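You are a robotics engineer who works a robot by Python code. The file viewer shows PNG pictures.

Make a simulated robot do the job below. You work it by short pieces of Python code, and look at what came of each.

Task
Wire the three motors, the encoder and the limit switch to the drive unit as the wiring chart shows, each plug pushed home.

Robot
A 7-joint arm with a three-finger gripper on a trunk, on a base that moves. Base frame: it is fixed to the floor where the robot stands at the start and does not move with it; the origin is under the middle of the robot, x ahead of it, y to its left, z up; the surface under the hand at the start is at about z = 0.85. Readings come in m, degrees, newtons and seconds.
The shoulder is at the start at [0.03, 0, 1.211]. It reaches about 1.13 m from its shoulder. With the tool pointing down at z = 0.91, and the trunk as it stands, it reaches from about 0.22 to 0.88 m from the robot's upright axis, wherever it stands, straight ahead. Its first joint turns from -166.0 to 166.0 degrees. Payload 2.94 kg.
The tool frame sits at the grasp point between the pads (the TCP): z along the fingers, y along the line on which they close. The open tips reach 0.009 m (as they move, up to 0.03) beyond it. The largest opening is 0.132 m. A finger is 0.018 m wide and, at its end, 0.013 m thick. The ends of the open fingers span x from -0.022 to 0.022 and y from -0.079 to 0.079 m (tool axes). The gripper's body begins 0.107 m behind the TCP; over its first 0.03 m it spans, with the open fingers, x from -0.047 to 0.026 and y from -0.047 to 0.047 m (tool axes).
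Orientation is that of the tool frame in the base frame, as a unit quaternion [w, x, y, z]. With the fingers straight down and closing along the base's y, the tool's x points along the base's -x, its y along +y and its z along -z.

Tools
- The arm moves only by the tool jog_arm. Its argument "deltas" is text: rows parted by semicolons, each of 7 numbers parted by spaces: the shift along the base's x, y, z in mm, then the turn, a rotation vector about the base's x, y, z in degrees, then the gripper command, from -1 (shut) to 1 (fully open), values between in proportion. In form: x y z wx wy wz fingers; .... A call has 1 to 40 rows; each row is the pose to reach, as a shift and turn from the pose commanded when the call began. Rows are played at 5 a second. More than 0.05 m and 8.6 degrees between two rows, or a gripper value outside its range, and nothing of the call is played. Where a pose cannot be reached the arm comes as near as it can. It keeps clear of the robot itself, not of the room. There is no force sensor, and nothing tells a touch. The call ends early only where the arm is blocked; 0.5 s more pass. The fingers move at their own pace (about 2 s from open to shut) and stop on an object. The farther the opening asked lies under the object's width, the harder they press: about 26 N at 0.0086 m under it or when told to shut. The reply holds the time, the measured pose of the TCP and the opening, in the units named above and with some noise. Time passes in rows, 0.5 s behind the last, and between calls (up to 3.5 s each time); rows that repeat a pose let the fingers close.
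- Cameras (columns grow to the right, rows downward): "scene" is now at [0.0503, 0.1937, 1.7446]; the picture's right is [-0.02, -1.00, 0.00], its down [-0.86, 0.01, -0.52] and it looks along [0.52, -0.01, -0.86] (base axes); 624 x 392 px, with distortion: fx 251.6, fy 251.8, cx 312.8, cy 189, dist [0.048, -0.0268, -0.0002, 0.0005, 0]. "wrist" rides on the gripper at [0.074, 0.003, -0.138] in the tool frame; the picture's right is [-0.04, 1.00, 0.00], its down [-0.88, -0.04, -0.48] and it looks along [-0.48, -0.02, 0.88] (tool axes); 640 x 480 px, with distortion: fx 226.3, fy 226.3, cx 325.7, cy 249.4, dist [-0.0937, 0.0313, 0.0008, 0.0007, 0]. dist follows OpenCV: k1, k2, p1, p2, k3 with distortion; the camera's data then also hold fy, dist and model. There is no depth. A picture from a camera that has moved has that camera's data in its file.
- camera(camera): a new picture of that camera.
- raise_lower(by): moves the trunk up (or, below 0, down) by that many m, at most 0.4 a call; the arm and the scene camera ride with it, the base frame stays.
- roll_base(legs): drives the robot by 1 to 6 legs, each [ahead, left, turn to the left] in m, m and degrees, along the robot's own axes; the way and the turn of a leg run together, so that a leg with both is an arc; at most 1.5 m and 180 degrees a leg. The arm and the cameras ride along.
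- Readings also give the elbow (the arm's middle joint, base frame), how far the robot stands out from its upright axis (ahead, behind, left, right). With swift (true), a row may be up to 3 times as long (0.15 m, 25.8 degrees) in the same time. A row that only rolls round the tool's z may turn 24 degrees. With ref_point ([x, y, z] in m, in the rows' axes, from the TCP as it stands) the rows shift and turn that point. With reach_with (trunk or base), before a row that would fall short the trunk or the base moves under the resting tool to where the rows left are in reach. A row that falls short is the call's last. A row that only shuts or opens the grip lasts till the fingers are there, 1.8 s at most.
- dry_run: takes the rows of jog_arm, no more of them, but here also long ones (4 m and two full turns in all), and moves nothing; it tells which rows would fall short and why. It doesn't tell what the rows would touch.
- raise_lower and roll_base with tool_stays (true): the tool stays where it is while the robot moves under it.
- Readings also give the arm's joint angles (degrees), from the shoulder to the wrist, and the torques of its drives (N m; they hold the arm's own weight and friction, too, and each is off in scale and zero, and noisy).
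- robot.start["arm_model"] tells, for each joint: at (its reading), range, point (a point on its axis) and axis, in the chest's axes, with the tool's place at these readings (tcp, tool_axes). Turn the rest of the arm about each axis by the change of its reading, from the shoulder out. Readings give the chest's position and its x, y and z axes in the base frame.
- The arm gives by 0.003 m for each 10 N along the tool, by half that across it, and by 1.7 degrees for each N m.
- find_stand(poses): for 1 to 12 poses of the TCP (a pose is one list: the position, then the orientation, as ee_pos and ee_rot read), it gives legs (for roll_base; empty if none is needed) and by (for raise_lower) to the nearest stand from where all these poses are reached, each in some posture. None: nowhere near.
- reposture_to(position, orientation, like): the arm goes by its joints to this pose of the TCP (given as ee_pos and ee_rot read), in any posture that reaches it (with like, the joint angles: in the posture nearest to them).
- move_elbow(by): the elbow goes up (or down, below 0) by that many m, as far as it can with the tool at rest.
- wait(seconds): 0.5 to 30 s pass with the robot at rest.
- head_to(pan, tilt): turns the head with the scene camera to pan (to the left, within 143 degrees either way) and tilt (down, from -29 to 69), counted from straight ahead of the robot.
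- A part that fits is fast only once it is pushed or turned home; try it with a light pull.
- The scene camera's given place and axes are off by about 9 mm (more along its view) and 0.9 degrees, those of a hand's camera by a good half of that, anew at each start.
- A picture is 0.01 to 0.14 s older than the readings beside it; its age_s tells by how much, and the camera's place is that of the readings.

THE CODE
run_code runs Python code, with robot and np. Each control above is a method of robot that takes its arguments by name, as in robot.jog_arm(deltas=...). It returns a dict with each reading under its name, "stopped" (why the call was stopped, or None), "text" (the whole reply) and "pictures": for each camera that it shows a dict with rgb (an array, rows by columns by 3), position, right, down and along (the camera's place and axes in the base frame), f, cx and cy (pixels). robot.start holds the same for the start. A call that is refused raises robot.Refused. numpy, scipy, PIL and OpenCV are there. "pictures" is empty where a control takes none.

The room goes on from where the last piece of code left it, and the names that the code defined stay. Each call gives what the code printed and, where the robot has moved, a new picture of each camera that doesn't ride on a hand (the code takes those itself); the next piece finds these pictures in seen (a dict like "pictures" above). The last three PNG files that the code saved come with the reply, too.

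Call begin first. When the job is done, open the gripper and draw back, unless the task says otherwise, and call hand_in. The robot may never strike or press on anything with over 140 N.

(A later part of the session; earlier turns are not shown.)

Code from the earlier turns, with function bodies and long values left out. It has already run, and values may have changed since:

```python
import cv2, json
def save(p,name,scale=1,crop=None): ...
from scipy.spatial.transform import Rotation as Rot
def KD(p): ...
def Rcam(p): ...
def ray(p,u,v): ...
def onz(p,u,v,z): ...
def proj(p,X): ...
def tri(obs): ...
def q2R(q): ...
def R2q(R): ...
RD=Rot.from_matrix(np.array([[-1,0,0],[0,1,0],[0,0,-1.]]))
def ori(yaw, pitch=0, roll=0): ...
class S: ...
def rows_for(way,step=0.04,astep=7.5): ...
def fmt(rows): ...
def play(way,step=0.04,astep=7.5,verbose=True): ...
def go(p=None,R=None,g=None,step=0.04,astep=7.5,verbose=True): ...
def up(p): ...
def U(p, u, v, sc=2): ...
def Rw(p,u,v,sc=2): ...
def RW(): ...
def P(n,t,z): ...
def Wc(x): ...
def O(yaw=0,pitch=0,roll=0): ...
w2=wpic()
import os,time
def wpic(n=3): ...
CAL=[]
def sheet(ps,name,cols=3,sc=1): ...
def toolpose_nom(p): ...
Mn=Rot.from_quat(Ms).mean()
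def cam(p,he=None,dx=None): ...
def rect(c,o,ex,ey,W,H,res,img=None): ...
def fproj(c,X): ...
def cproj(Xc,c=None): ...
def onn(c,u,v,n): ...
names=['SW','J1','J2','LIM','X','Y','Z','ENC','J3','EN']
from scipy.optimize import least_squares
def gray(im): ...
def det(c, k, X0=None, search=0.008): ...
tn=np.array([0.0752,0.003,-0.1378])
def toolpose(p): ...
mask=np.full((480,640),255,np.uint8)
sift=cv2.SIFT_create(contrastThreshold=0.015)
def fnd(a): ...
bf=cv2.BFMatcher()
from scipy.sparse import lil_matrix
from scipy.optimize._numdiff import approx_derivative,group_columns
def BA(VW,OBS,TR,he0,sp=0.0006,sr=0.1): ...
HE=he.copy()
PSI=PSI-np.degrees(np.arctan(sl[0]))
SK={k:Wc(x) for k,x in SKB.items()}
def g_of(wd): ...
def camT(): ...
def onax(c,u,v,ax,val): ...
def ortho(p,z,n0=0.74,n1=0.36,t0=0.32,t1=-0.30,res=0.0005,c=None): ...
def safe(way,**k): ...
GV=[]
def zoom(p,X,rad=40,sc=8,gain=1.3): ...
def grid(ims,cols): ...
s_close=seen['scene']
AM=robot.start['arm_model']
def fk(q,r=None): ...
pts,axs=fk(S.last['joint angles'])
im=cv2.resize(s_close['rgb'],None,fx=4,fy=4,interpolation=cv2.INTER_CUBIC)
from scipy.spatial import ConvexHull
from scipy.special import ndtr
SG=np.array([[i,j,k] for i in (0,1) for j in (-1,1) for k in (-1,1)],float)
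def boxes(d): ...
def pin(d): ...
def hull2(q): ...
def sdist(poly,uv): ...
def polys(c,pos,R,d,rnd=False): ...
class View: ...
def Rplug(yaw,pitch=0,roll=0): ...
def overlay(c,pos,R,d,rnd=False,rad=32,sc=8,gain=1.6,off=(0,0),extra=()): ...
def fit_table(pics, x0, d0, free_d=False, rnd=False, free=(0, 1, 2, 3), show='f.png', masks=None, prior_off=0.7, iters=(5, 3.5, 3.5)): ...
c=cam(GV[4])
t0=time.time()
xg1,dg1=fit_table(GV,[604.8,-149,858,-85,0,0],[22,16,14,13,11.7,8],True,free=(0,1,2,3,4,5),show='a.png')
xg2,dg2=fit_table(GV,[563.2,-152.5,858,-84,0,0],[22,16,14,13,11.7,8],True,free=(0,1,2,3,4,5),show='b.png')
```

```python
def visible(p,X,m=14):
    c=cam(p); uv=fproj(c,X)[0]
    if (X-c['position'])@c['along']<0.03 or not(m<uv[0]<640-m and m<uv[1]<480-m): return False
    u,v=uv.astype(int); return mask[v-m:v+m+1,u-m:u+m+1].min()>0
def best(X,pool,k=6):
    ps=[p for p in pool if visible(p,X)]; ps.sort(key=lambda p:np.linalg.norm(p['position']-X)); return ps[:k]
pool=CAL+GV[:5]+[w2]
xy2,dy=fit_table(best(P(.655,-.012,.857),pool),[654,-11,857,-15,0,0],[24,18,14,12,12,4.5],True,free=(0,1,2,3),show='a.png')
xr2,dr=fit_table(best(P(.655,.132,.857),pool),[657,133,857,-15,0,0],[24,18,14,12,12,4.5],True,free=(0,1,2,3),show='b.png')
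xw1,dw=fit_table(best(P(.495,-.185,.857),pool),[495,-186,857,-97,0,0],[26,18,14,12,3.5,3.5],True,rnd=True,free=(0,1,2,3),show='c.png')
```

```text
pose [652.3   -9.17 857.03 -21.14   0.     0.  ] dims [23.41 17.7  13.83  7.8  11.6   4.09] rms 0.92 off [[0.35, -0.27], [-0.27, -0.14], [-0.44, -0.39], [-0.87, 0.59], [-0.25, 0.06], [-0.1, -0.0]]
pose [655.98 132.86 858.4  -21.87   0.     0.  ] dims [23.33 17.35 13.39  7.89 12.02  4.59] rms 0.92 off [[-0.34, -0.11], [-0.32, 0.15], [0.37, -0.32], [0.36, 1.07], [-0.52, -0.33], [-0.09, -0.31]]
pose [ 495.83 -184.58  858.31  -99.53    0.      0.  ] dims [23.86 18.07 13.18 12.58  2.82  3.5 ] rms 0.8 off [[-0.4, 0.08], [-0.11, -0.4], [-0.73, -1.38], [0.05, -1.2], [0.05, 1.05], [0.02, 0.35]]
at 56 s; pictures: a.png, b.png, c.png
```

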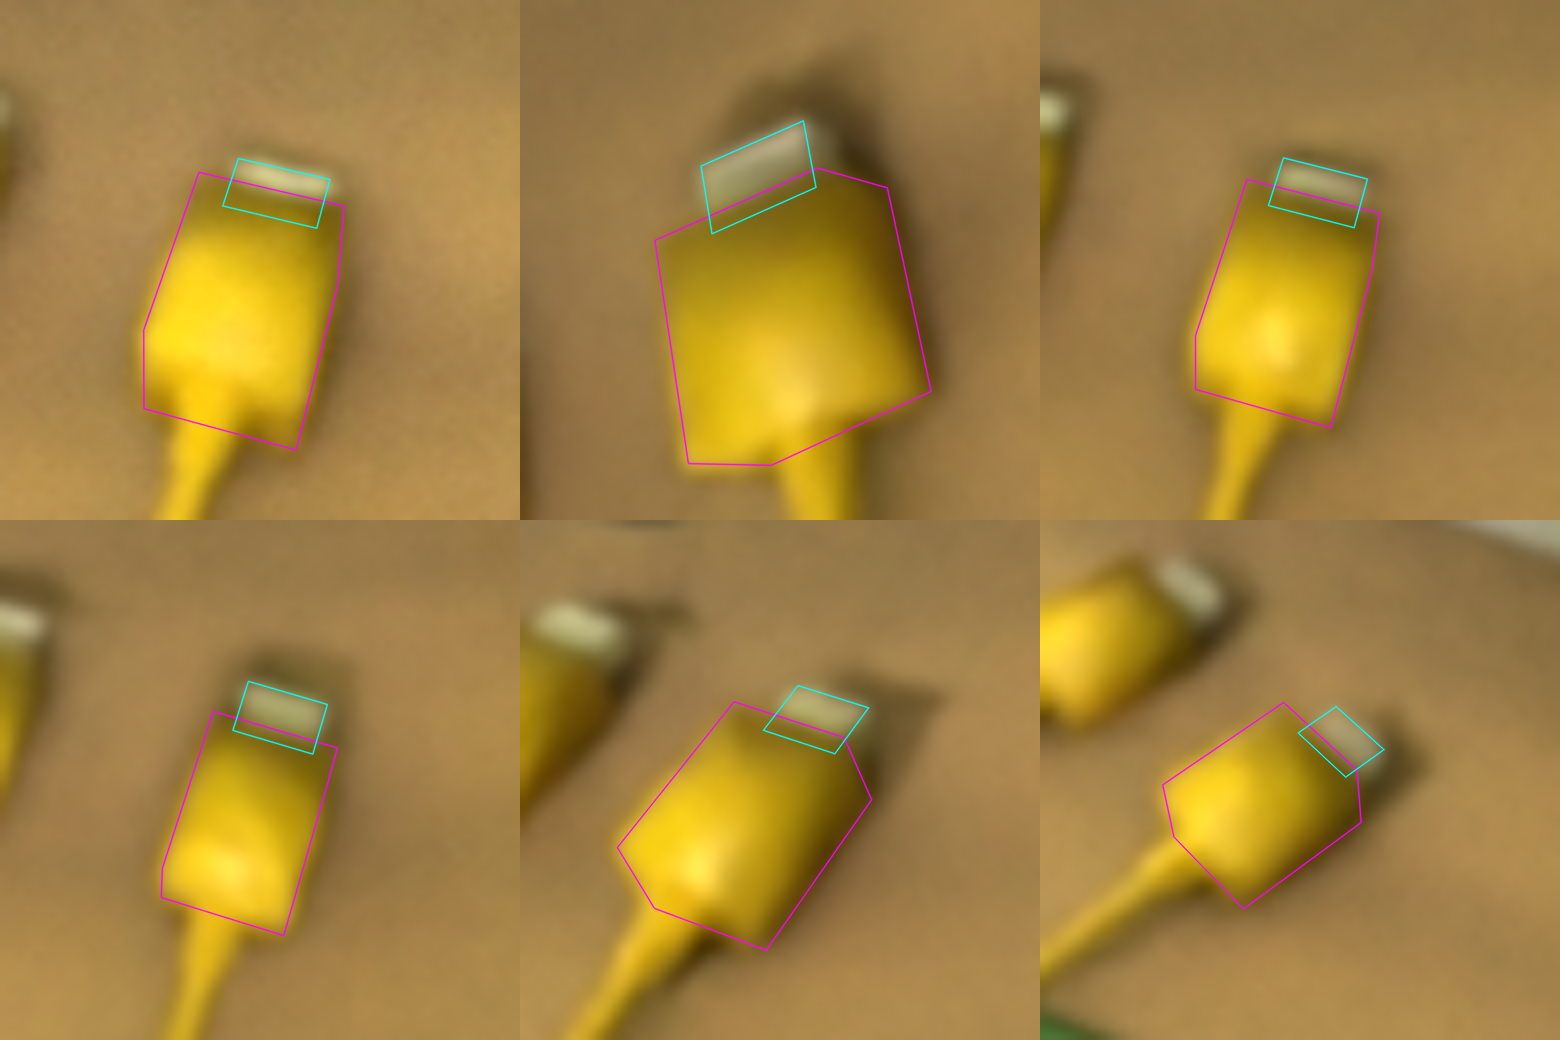

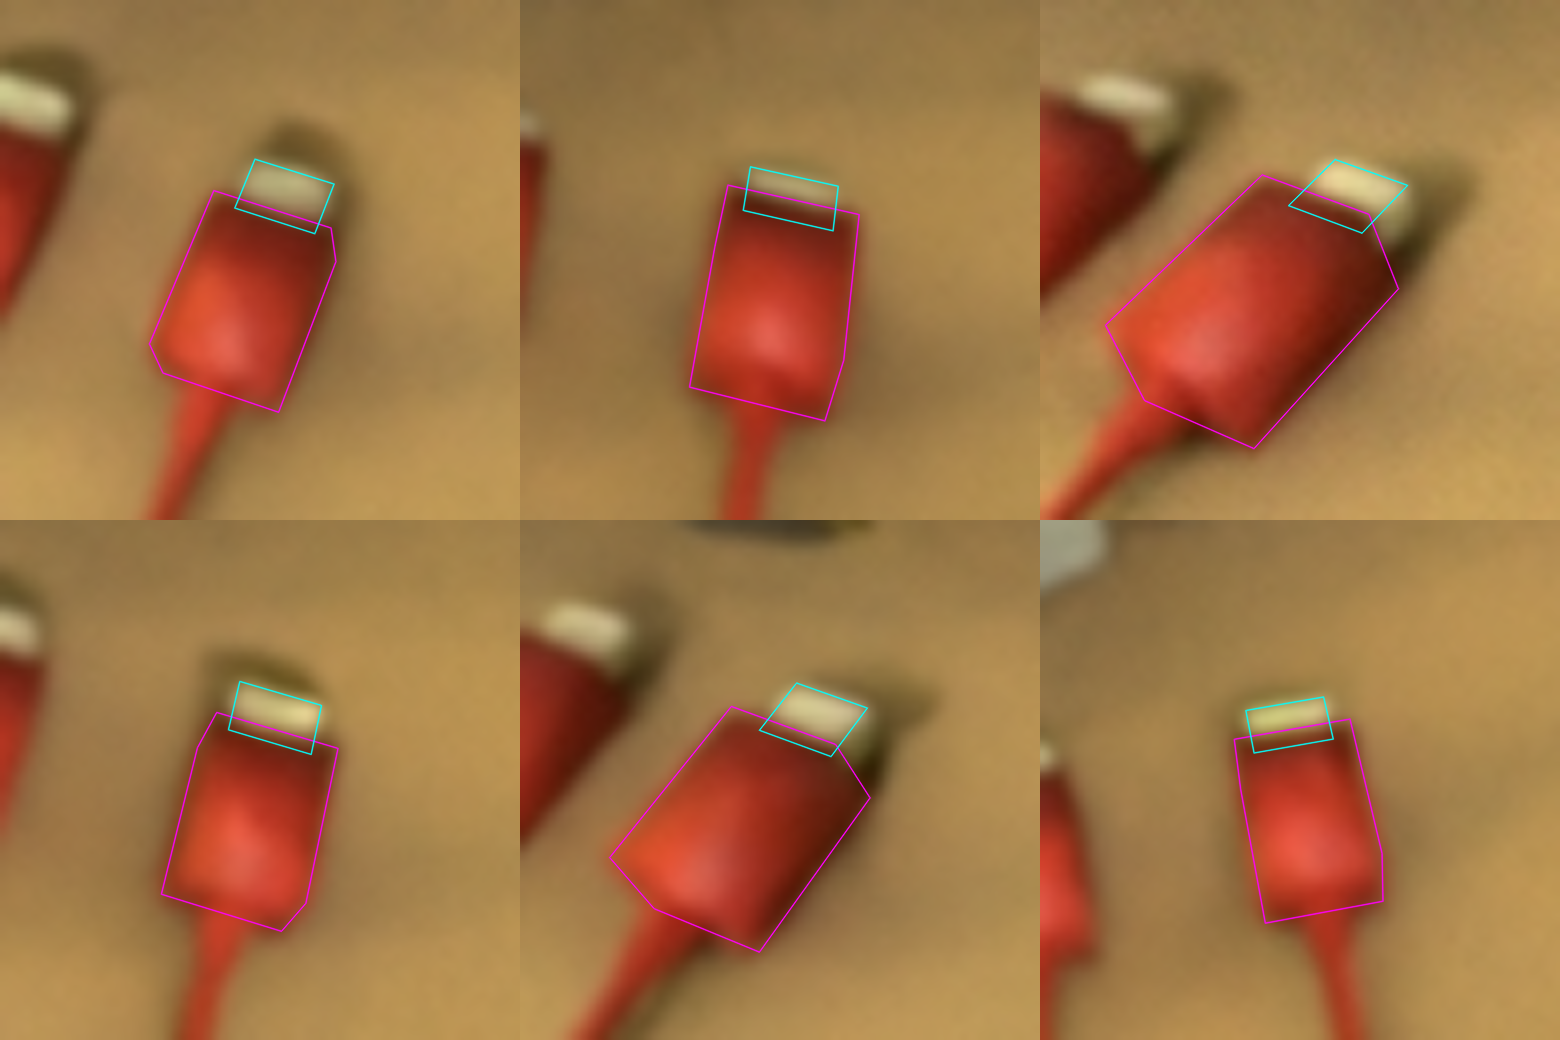

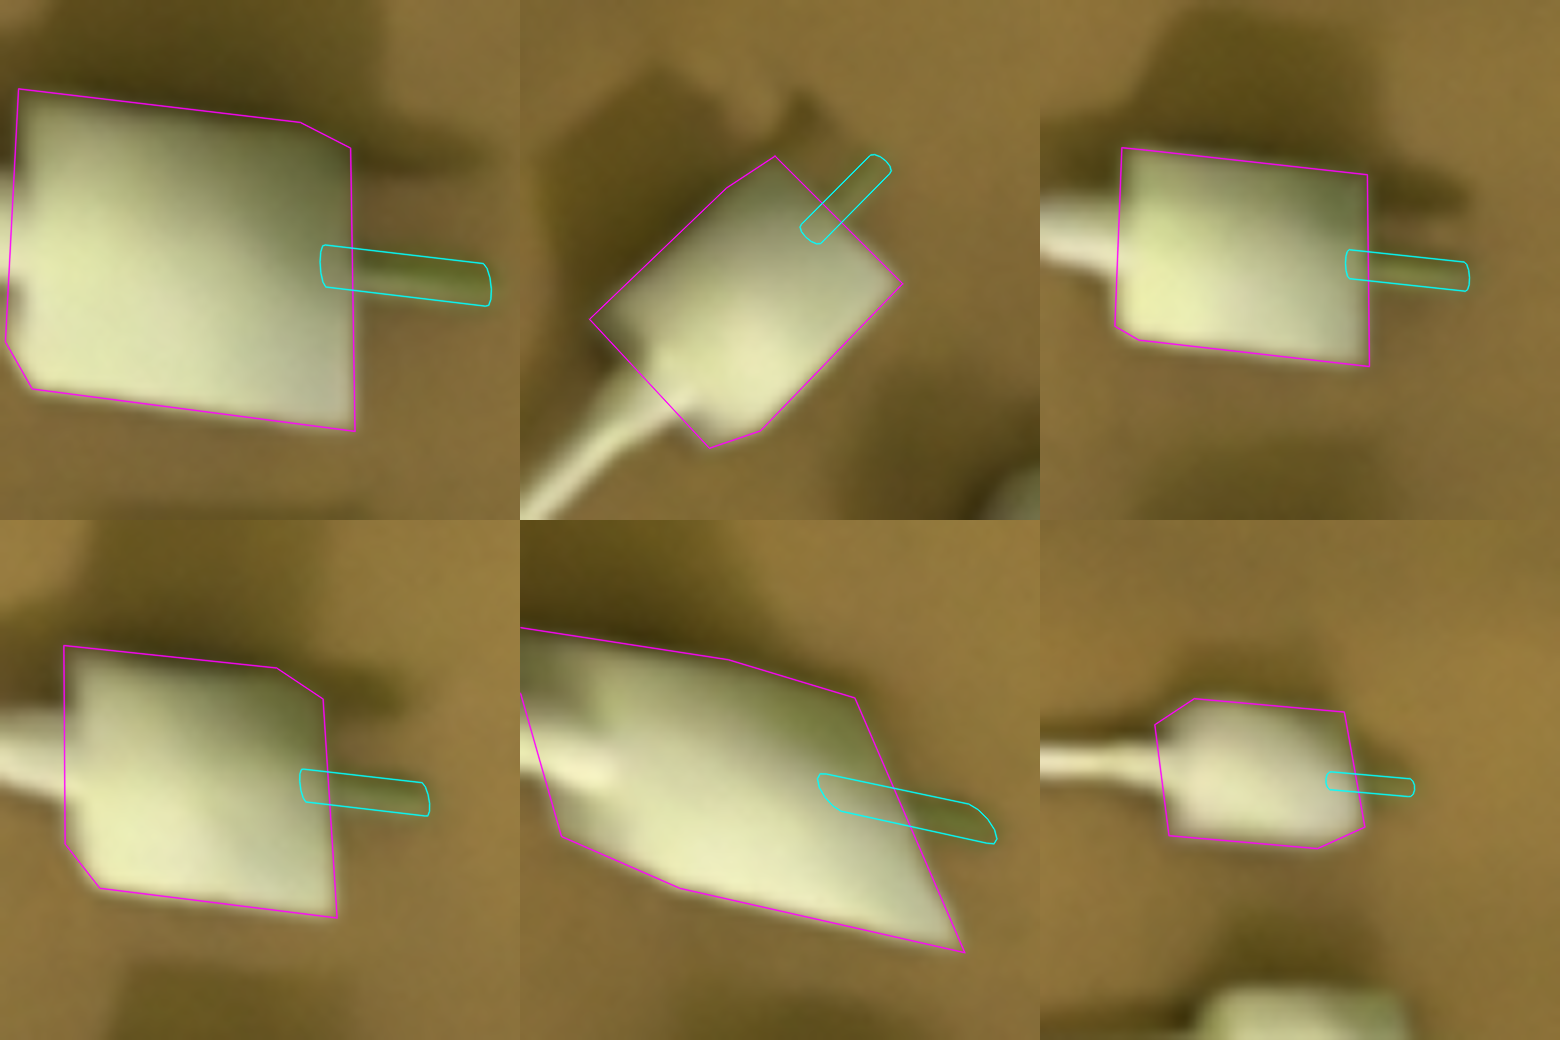

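```python
def tracks(VW):
    FE=[]
    for p in VW:
        if 'fe' not in p:
            g=gray(p['f32']); g=np.clip(g/np.percentile(g,99.5)*255,0,255).astype(np.uint8)
            k,d=sift.detectAndCompute(g,mask); sel=[i for i,q in enumerate(k) if q.size<9]
            p['fe']=(np.array([k[i].pt for i in sel])-0.25,d[sel])
        FE.append(p['fe'])
    CS=[cam(p) for p in VW]; par={}
    def fnd(a):
        while par.setdefault(a,a)!=a: a=par[a]
        return a
    for i in range(len(VW)):
        for j in range(i+1,len(VW)):
            for m,n in bf.knnMatch(FE[i][1],FE[j][1],k=2):
                if m.distance<0.75*n.distance:
                    X,e=tri([(CS[i],*FE[i][0][m.queryIdx]),(CS[j],*FE[j][0][m.trainIdx])])
                    if np.abs(e).max()<1.5 and (X-CS[i]['position'])@CS[i]['along']>0.1: par[fnd((i,m.queryIdx))]=fnd((j,m.trainIdx))
    tr={}
    for a in list(par): tr.setdefault(fnd(a),[]).append(a)
    TR=[]
    for t in tr.values():
        d={}
        for i,k in t: d.setdefault(i,[]).append(FE[i][0][k])
        if len(d)>=3 and all(np.ptp(v,axis=0).max()<1 for v in d.values()):
            ob=[(i,v[0]) for i,v in d.items()]; X,e=tri([(CS[i],*uv) for i,uv in ob])
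            if np.abs(e).max()<2.2 and np.linalg.norm(X-CS[0]['position'])<2.5: TR.append((X,ob))
    return TR
def sockobs(VW,msk=mask):
    OBS=[]
    for i,p in enumerate(VW):
        c=cam(p); out=[]
        for k in names:
            if not visible(p,P(*SK[k]),7): continue
            d=det(c,k,search=0.003)
            if d and d['good']: OBS.append((i,k,d['uv'])); out.append(k)
        print(i,*out,end=' | ')
    return OBS
def BA2(VW,OBS,TR,he0,sp=0.0006,sr=0.1):
    nv=len(VW); pts=[P(*SK[k]) for k in names]+[t[0] for t in TR]
    ob=[(i,names.index(k),uv,0.12) for i,k,uv in OBS]+[(i,10+j,uv,0.45) for j,t in enumerate(TR) for i,uv in t[1]]
    vi=np.array([o[0] for o in ob]);pi=np.array([o[1] for o in ob]);uv=np.array([o[2] for o in ob]);sg=np.array([o[3] for o in ob])
    TP=np.array([toolpose(p)[0] for p in VW]); TRr=Rot.from_quat([toolpose(p)[1].as_quat() for p in VW])
    tt=np.array([SK[k][1] for k in names]); A=np.c_[np.ones(10),tt]; Pn=np.eye(10)-A@np.linalg.pinv(A)
    def res(x):
        he=x[:6]*1e-3; dx=x[6:6+6*nv].reshape(-1,6)*1e-3; X=x[6+6*nv:].reshape(-1,3)*1e-3
        R=Rot.from_rotvec(dx[:,3:])*TRr; C=TP+dx[:,:3]+R.apply(tn+he[:3]); M=R*Mn*Rot.from_rotvec(he[3:])
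        e=(cproj(M[vi].inv().apply(X[pi]-C[vi]))-uv)/sg[:,None]
        n=np.linalg.norm(e,axis=1,keepdims=True)+1e-9; e=e*np.sqrt(4*np.log1p(n*n/4))/n
        Xs=Wc(X[:10])
        return np.concatenate([he/np.r_[[.008]*3,[.008]*3],(dx/np.r_[[sp]*3,[np.radians(sr)]*3]).ravel(),e.ravel(),(Xs[:,2]-Xs[:,2].mean())/3e-5,Pn@Xs[:,0]/5e-5])
    x=np.r_[he0*1e3,np.zeros(6*nv),np.ravel(pts)*1e3]; n0=6+6*nv
    Sp=lil_matrix((n0+2*len(ob)+20,len(x)),dtype=int)
    for i in range(n0): Sp[i,i]=1
    for k in range(len(ob)):
        Sp[n0+2*k:n0+2*k+2,:6]=1;Sp[n0+2*k:n0+2*k+2,6+6*vi[k]:12+6*vi[k]]=1;Sp[n0+2*k:n0+2*k+2,n0+3*pi[k]:n0+3*pi[k]+3]=1
    Sp[-20:,n0:n0+30]=1
    gr=group_columns(Sp); lam=1e-5; r=res(x)
    for it in range(60):
        J=approx_derivative(res,x,method='2-point',abs_step=1e-4,sparsity=(Sp,gr)); H=(J.T@J).toarray(); g=J.T@r
        while True:
            d=-np.linalg.solve(H+lam*np.diag(np.diag(H))+1e-9*np.eye(len(x)),g); r2=res(x+d)
            if r2@r2<r@r or lam>1e4: break
            lam*=5
        dc=r@r-r2@r2; x=x+d;r=r2;lam/=10
        if dc<1e-3: break
    sd=np.sqrt(np.diag(np.linalg.inv(H+1e-9*np.eye(len(x))))); e=r[n0:-20].reshape(-1,2)*sg[:,None]
    print('it',it,'cost',r@r,len(r),'sock rms',np.sqrt((e[:len(OBS)]**2).mean()),'feat rms',np.sqrt((e[len(OBS):]**2).mean()))
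    print('he',x[:6],'sd',sd[:6])
    return x[:6]*1e-3,x[6:n0].reshape(-1,6)*1e-3,x[n0:].reshape(-1,3)*1e-3
VW=CAL+[w2]+GV
TR=tracks(VW); OBS=sockobs(VW); print(len(TR),len(OBS))
he,dx,X=BA2(VW,OBS,TR,HE); print(dx*1e3)
HE=he.copy(); CT=camT()
Wp=Wc(X[:10]); sl=np.polyfit(Wp[:,1],Wp[:,0],1); dpsi=-np.degrees(np.arctan(sl[0])); PSI+=dpsi; print(PSI)
SK={k:Wc(x) for k,x in zip(names,X)}
for k in SK: print(k,SK[k])
for p,d in zip(VW,dx): p.pop('cam',None); p['cam']=cam(p,dx=d)
DG=np.array([24,18,14,12,11.7,8.]); DU=np.array([24,18,14,8,12,4.5]); DJ=np.array([24,18,14,13,3.5,3.5])
xg1,_=fit_table(GV[:4],[*xg1[:4],0,0],DG,True,prior_off=.2,show=None)
xg2,_=fit_table(GV[:4],[*xg2[:4],0,0],DG,True,prior_off=.2,show=None)
xy2,_=fit_table(best(P(.655,-.012,.857),pool),xy2,DU,True,prior_off=.2,show=None)
xr2,_=fit_table(best(P(.655,.132,.857),pool),xr2,DU,True,prior_off=.2,show=None)
```

```text
0 SW LIM X Y Z ENC | 1 X Y Z ENC | 2 J2 LIM X Y EN | 3 SW J1 J2 LIM J3 | 4 SW J1 J2 LIM Z ENC J3 EN | 5 J2 LIM X Y Z ENC | 6 SW J1 J2 LIM X Y | 7 X Y Z ENC J3 | 8 J2 LIM X Y Z ENC EN | 9 SW J1 J2 Z ENC J3 EN | 10 J1 ENC J3 EN | 11 J2 LIM X Y Z ENC J3 | 12 SW J1 LIM X Y Z ENC J3 EN | 13 Z ENC J3 EN | 14 J2 ENC J3 EN | 15 J2 ENC J3 | 16 X Y J3 EN | 17 | 18 Z J3 | 449 96
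it 21 cost 1938.3040339971822 4254 sock rms 0.07593687463289418 feat rms 0.30605340726503855
he [-7.8063  0.9161 11.2233  2.5849  8.8557  3.9903] sd [0.357  0.3479 0.6522 1.146  0.7879 0.9123]
[[ 0.3861 -0.166   0.4049 -0.204  -1.0311  1.0956]
 [-0.8166  0.2618 -0.4064  0.1786 -0.6794 -0.7054]
 [ 0.285   0.1171 -0.0872  0.924  -0.1394  0.7089]
 [-0.4243 -0.436   0.1875 -0.2929  3.1163  1.1705]
 [ 0.0671  0.2861 -0.463   0.1442  0.7446  1.0709]
 [ 0.0151 -0.0789  0.3975 -1.252  -0.7092  0.7985]
 [ 0.033  -0.2686  0.3552 -0.4748  0.168   1.2182]
 [ 0.2213  0.5823  0.675  -1.155  -0.3141 -2.136 ]
 [-0.0343  0.2509 -0.4356  0.2094 -1.0857  0.0258]
 [-0.5339  0.055  -0.5923  0.1137 -0.6166 -1.9766]
 [ 0.6968 -0.2069 -0.0695 -0.6309  0.4674 -0.0197]
 [-0.6384 -0.1863  0.1762  0.1238  0.3518 -0.1119]
 [ 0.29   -0.9381 -0.1487  0.1364  0.1708  0.6448]
 [ 0.7962  0.5599  0.1613  1.0134  0.9867 -0.0818]
 [-0.2868  0.0657 -0.6058 -0.5903  1.8132 -0.7087]
 [ 0.2176  0.3257  0.3208  0.2105 -1.4087 -0.2445]
 [-0.5571  0.0311 -0.2802 -0.6802 -2.4885  0.1961]
 [ 0.4797 -0.1254 -0.0046  0.6466  0.5278 -1.0989]
 [-0.1613 -0.0854  0.4437 -0.336  -0.9722 -0.6517]]
15.363446050272902
SW [0.7123 0.2682 0.8801]
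J1 [0.7123 0.2131 0.8801]
J2 [0.7123 0.156  0.8801]
LIM [0.7122 0.0979 0.88  ]
X [0.7123 0.0579 0.8801]
Y [0.7123 0.0179 0.8801]
Z [ 0.7123 -0.0222  0.8801]
ENC [ 0.7123 -0.0622  0.8801]
J3 [ 0.7122 -0.1322  0.88  ]
EN [ 0.7123 -0.2073  0.8801]
pose [ 606.19 -153.44  856.88  -84.65    0.      0.  ] dims [23.79 17.36 13.55 11.46 11.47  8.48] rms 0.68 off [[-0.03, 0.17], [-0.12, -0.06], [0.19, -0.02], [-0.01, 0.02]]
pose [ 564.53 -156.46  856.73  -84.22    0.      0.  ] dims [23.84 17.57 13.89 11.85 11.46  7.01] rms 0.59 off [[-0.02, 0.12], [-0.16, -0.01], [0.29, -0.04], [-0.03, 0.06]]
pose [651.85 -10.14 857.28 -21.24   0.     0.  ] dims [23.34 17.68 13.75  7.76 11.55  3.94] rms 0.91 off [[0.04, -0.01], [-0.1, 0.01], [-0.07, 0.15], [0.01, 0.07], [-0.01, -0.07], [0.11, -0.01]]
pose [656.82 132.16 857.43 -21.96   0.     0.  ] dims [23.36 17.36 13.48  7.93 12.07  4.56] rms 0.93 off [[-0.0, -0.07], [0.05, -0.03], [0.08, -0.11], [0.06, 0.04], [-0.1, 0.11], [-0.17, 0.13]]
at 56 s; pictures: none, as the robot has not moved
```

```python
YC=-0.001; XF_=-0.0238; ZG=0.8818
def grasp_pose(x,xf=None,z=ZG):
    R=O(x[3]); xf=XF_ if xf is None else xf
    p=P(x[0]/1e3,x[1]/1e3,0)-R.apply([xf,YC,0]); p[2]=z; return p,R
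def intool(p,x,c=None):
    tp,tR=toolpose(p); return tR.inv().apply(P(*np.array(x[:3])/1e3)-tp)*1e3, np.degrees((tR.inv()*Rplug(*x[3:])*RD).as_rotvec())
def show(p,name='w.png',crop=(170,100,470,340),sc=4,gain=1.5):
    save(np.clip(p['f32'][::-1,::-1]*gain,0,255).astype(np.uint8),name,sc,crop)
gp,gR=grasp_pose(xg1)
safe([(gp+[0,0,0.05],gR,g_of(0.032))]); robot.wait(seconds=1)
safe([(gp+[0,0,0.02],gR,S.g)],step=0.01)
p=wpic(); x,_=fit_table([p],xg1,DG,free=(0,1,3),prior_off=0.01,show='f.png',iters=(3.5,3)); print(intool(p,x),p['w'],Wc(toolpose(p)[0]))
show(p)
```

```text
t 57.4 pos [0.6161, 0.0347, 0.9338] err mm [-1.6 -0.6  2. ] rot err [ 0.22 -0.29  0.06] w 0.0414
  q [-3.2, 43.1, -9.9, 111.7, 0.3, 34.6, 72.1] elbow [ 0.3344 -0.0746  1.5189]
t 59.3 pos [0.6186, 0.0342, 0.9024] err mm [ 0.9 -1.1  0.6] rot err [ 0.19 -0.13  0.06] w 0.0318
  q [-3.2, 45.5, -8.5, 110.8, 0.3, 31.7, 72.1] elbow [ 0.3481 -0.0782  1.5034]
pose [ 605.45 -152.68  856.88  -84.92    0.      0.  ] dims [24.  18.  14.  12.  11.7  8. ] rms 0.68 off [[-0.0, -0.0]]
(array([-21.6328,  -1.0815,  45.4903]), array([ 0.2175, -0.1543,  0.3672])) 0.0318 [ 0.6043 -0.1312  0.9024]
at 60 s; pictures: scene, f.png, w.png
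```

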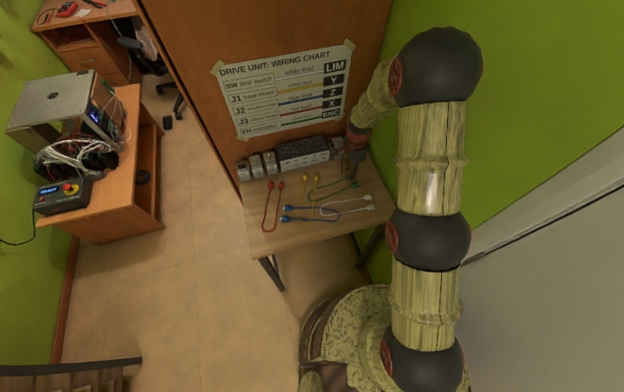

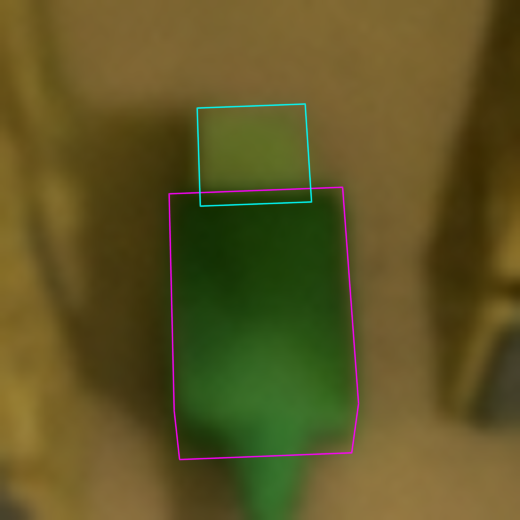

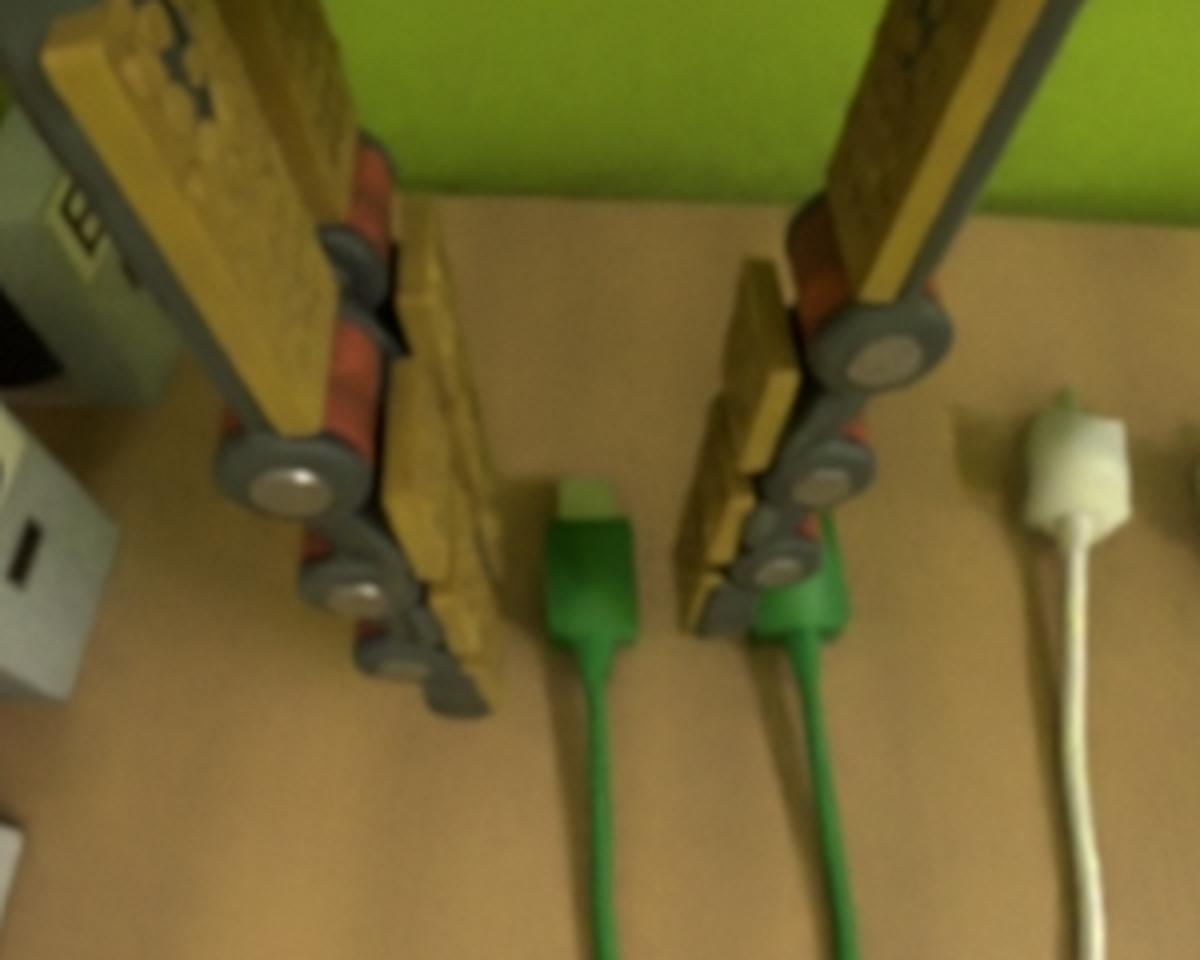

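```python
def correct(p,x,z=ZG,xf=None):
    gp,gR=grasp_pose(x,xf,z); tp,tR=toolpose(p)
    return p['cmd'][0]+gp-tp, gR*tR.inv()*p['cmd'][1]
gp,gR=correct(p,x)
print(S.last['joint torques'])
safe([(gp+[0,0,0.012],gR,S.g),(gp,gR,S.g,0.004)],step=0.01)
p=wpic(); x,_=fit_table([p],x,DG,free=(0,1,3),prior_off=0.01,show='f.png',iters=(3.5,3)); print(intool(p,x),p['w'],Wc(toolpose(p)[0])); print(S.last['joint torques'])
show(p)
```

```text
[0.33, -40.38, -18.94, -7.85, 0.19, -0.05, -0.01]
t 60.9 pos [0.6174, 0.0373, 0.8817] err mm [ 0.3 -0.2  0.5] rot err [-0.19 -0.14 -0.14] w 0.0318
  q [-3.6, 47.1, -7.5, 110.2, -0.8, 29.9, 74.0] elbow [ 0.3574 -0.0776  1.4883]
pose [ 605.84 -152.36  856.88  -84.76    0.      0.  ] dims [24.  18.  14.  12.  11.7  8. ] rms 0.55 off [[-0.0, -0.0]]
(array([-23.5163,  -0.8586,  24.6801]), array([-0.1299,  0.4134, -0.3253])) 0.0318 [ 0.6047 -0.1287  0.8814]
[0.56, -40.1, -19.06, -7.75, 0.19, -0.16, 0.04]
at 61 s; pictures: scene, f.png, w.png
```

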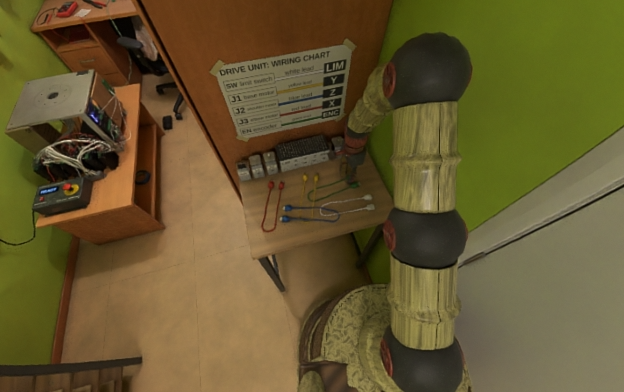

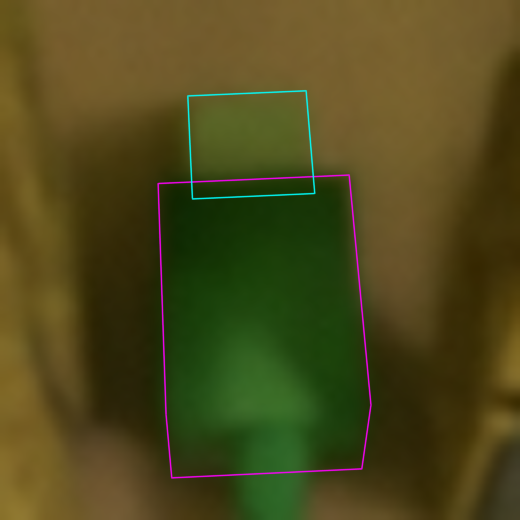

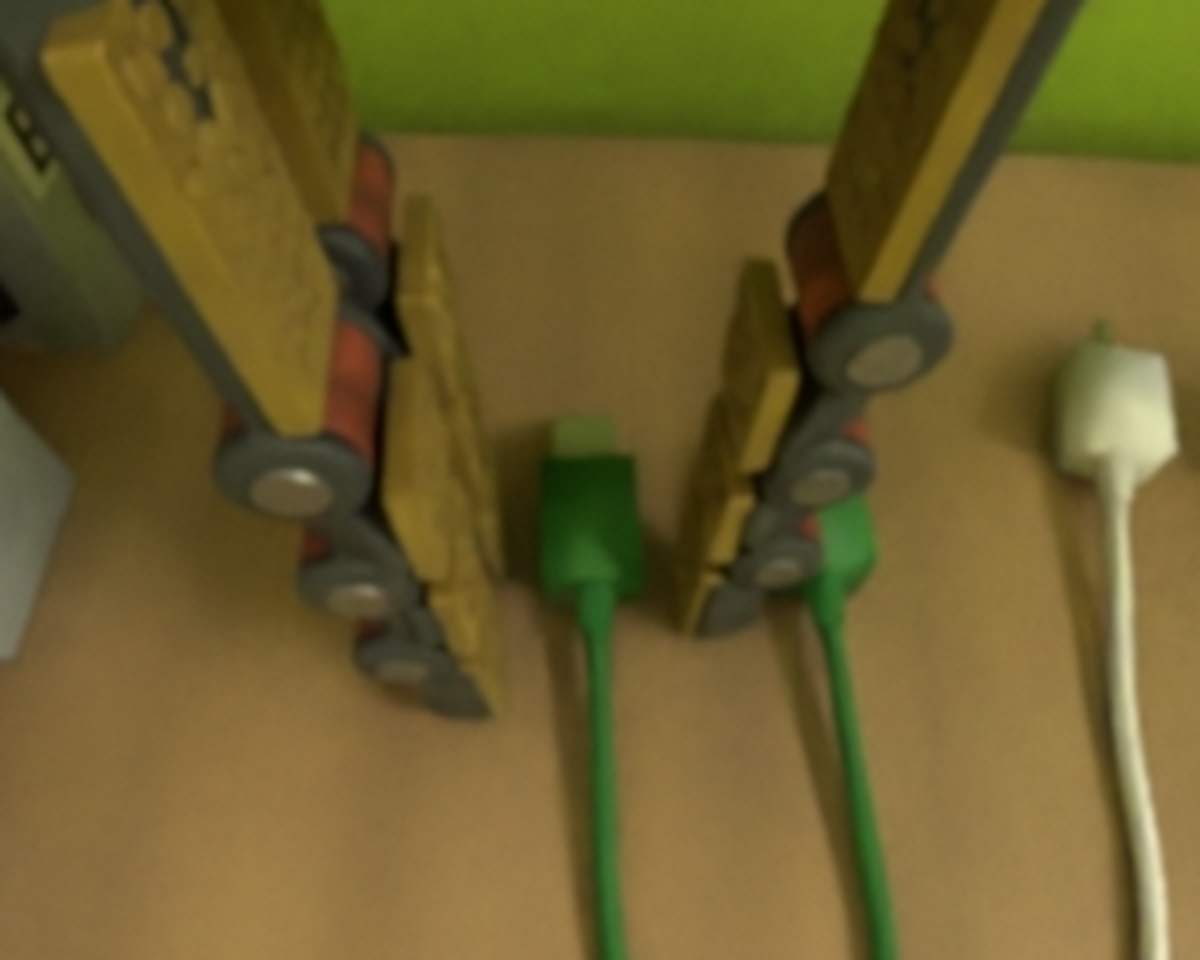

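```python
p_pre=p; x_pre=x.copy(); ps=[]
for wd in [0.0205,0.0165,0.013,0.009]:
    play([(S.p,S.R,g_of(wd))]); p=wpic(); ps.append(p)
    x,_=fit_table([p],x,DG,free=(0,1,3),prior_off=0.01,show=None,iters=(3,)); print(wd,p['w'],intool(p,x))
save(grid([np.clip(p['f32'][::-1,::-1][170:300,260:380]*2,0,255).astype(np.uint8) for p in ps],2),'a.png',5)
```

```text
t 62.2 pos [0.6175, 0.037, 0.8817] err mm [ 0.4 -0.5  0.5] rot err [-0.35 -0.17 -0.14] w 0.0209
pose [ 605.84 -152.45  856.88  -85.19    0.      0.  ] dims [24.  18.  14.  12.  11.7  8. ] rms 0.64 off [[-0.0, -0.0]]
0.0205 0.0209 (array([-23.3309,  -0.8361,  24.3396]), array([-0.1859,  0.4986,  0.0978]))
t 63.7 pos [0.6164, 0.0364, 0.8823] err mm [-0.7 -1.1  1.1] rot err [ 0.03 -0.02 -0.14] w 0.0181
pose [ 605.62 -153.07  856.88  -84.96    0.      0.  ] dims [24.  18.  14.  12.  11.7  8. ] rms 0.75 off [[-0.0, -0.0]]
0.0165 0.0181 (array([-24.0351,  -0.2276,  25.4563]), array([-0.1681, -0.0067, -0.1588]))
t 65.0 pos [0.6164, 0.0364, 0.882] err mm [-0.7 -1.1  0.8] rot err [ 0.03 -0.02 -0.14] w 0.0181
pose [ 605.61 -152.98  856.88  -84.86    0.      0.  ] dims [24.  18.  14.  12.  11.7  8. ] rms 0.9 off [[-0.0, -0.0]]
0.013 0.0181 (array([-23.8411,  -0.2471,  25.1966]), array([-0.2037,  0.0185, -0.2574]))
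t 66.2 pos [0.6164, 0.0363, 0.8822] err mm [-0.7 -1.2  1. ] rot err [ 0.    0.14 -0.14] w 0.0181
pose [ 605.74 -153.05  856.88  -84.58    0.      0.  ] dims [24.  18.  14.  12.  11.7  8. ] rms 0.88 off [[-0.0, -0.0]]
0.009 0.0181 (array([-23.6215,  -0.2811,  24.8429]), array([-0.2319,  0.0747, -0.4403]))
at 67 s; pictures: scene, a.png
```

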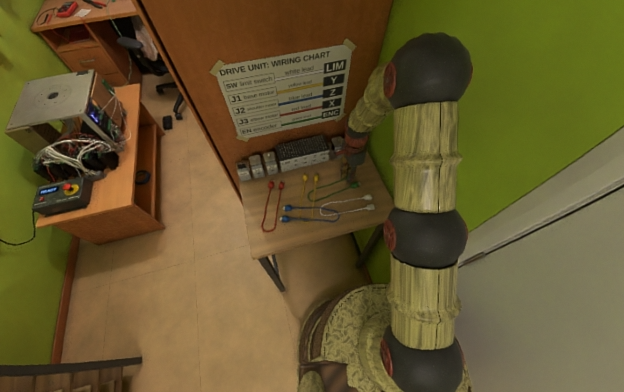

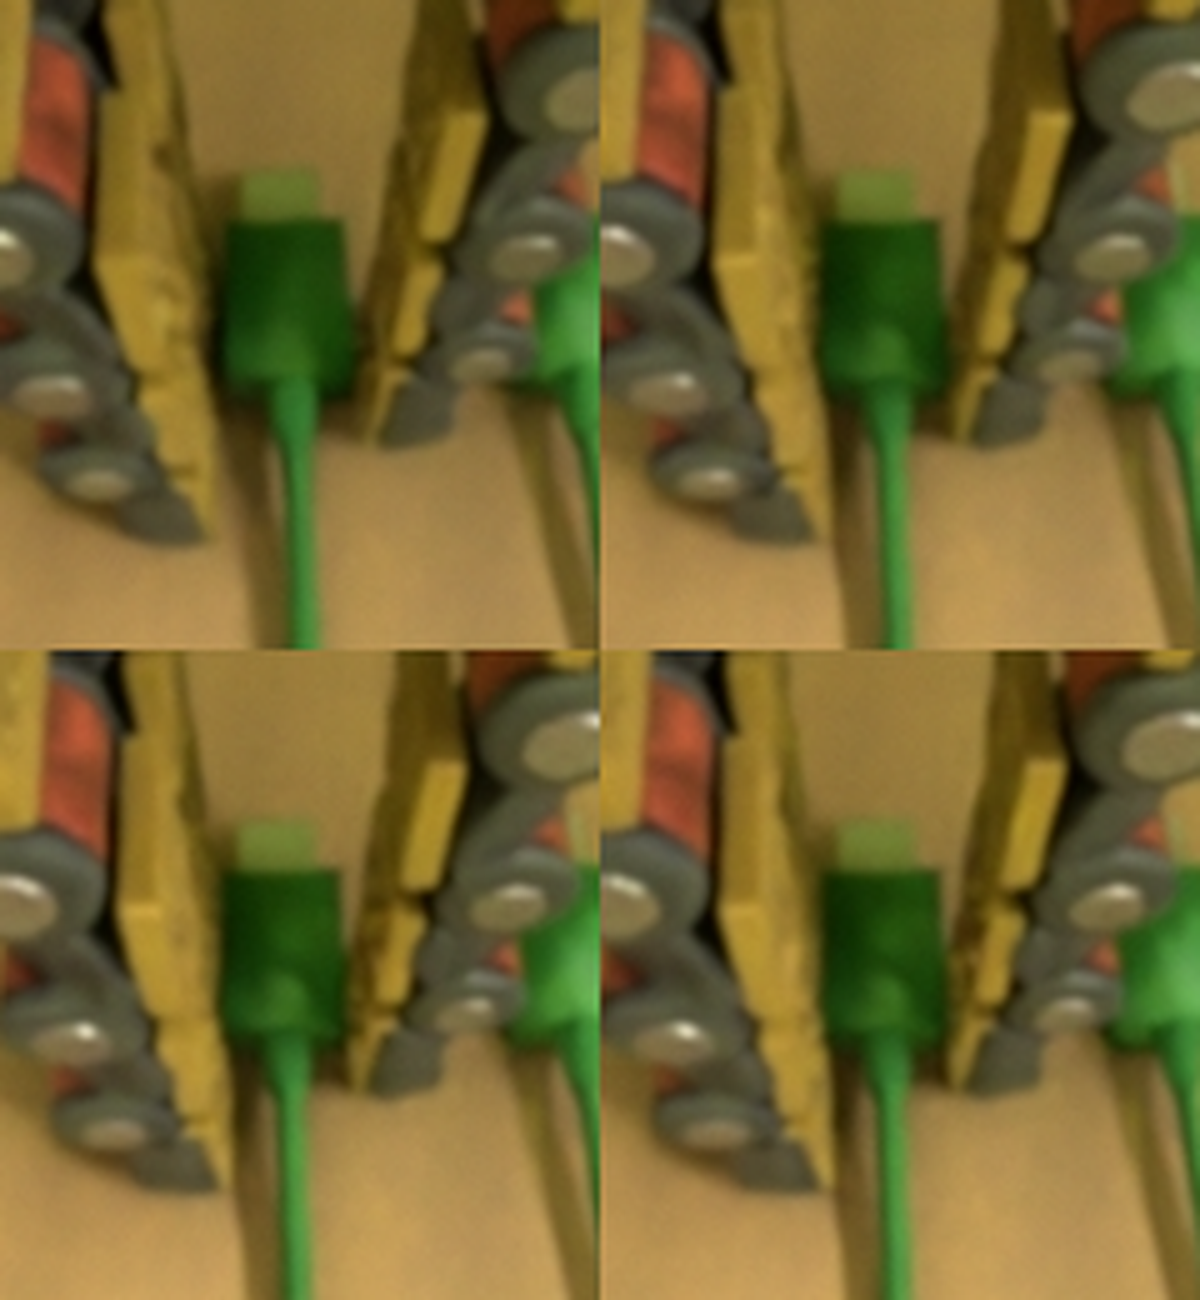

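```python
YC=-0.0003
# panel template
NP=0.7123; TRES=0.0005; T0,Z0=0.30,0.925; TW,TH=1080,160
def prect(c,img=None): return rect(c,P(NP,T0,Z0),P(0,-1,0),P(0,0,-1),TW,TH,TRES,img)
uu,vv=np.meshgrid(np.arange(TW),np.arange(TH)); XP=P(NP,T0,Z0)+TRES*(uu[...,None]*P(0,-1,0)+vv[...,None]*P(0,0,-1))
acc=np.zeros((TH,TW));ws=np.zeros((TH,TW))
for p in VW:
    c=p['cam']; g=gray(prect(c)); m=prect(c,cv2.erode(mask,np.ones((9,9),np.uint8)).astype(np.float32)/255)>0.99
    D=XP-c['position']; dist=np.linalg.norm(D,axis=-1); cs=np.abs(D@P(1,0,0))/dist; lat=np.abs(D@P(0,1,0))/dist
    m&=(D@c['along'])/dist>0.6
    if m[20:140].sum()<3000: continue
    wt=cv2.GaussianBlur(m.astype(np.float32),(0,0),6)**6*m*(cs/dist)**6*np.exp(-(lat/.4)**2)
    g=g/np.percentile(g[20:140][m[20:140]],85); acc+=g*wt; ws+=wt
TPL=(acc/np.maximum(ws,1e-12)).astype(np.float32); save(np.clip(TPL*200,0,255).astype(np.uint8),'t.png',1.8)
H0=intool(p_pre,x_pre)[0]; print(H0)
HX=np.array([-23.7,-0.3,24.9,0,0,0.])
def Rhand(h): return RD*Rot.from_euler('ZYX',[h[3],-h[4],h[5]],degrees=True)
def tool_for(k,gap,h,d,dt=0,dz=0,level=True):
    R=Rplug(0)*Rhand(h).inv() if level else O(0)
    tip=P(NP-gap/1e3,SK[k][1]+dt/1e3,SK[k][2]+dz/1e3)
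    return tip-R.apply(h[:3]/1e3+Rhand(h).apply([d[3]/1e3,0,0])),R
tp,tR=tool_for('ENC',20,HX,DG); print(Wc(tp))
safe([(S.p+[0,0,0.033],S.R,-1,0.008),(tp+[0,0,0.01],tR,-1,0.015),(tp,tR,-1,0.005)],astep=5)
p=wpic(); show(p); save(up(p),'a.png',2); print(p['w'])
```

```text
[-23.5163  -0.8586  24.6801]
[ 0.6566 -0.0619  0.905 ]
t 72.2 pos [0.649, 0.1134, 0.9054] err mm [-0.5 -0.9  0.4] rot err [ 0.34  0.05 -0.43] w 0.0181
  q [-10.1, 47.4, -6.4, 102.3, 0.7, 36.3, -5.5] elbow [ 0.3684 -0.0397  1.4877]
0.0181
at 73 s; pictures: scene, t.png, w.png, a.png
```

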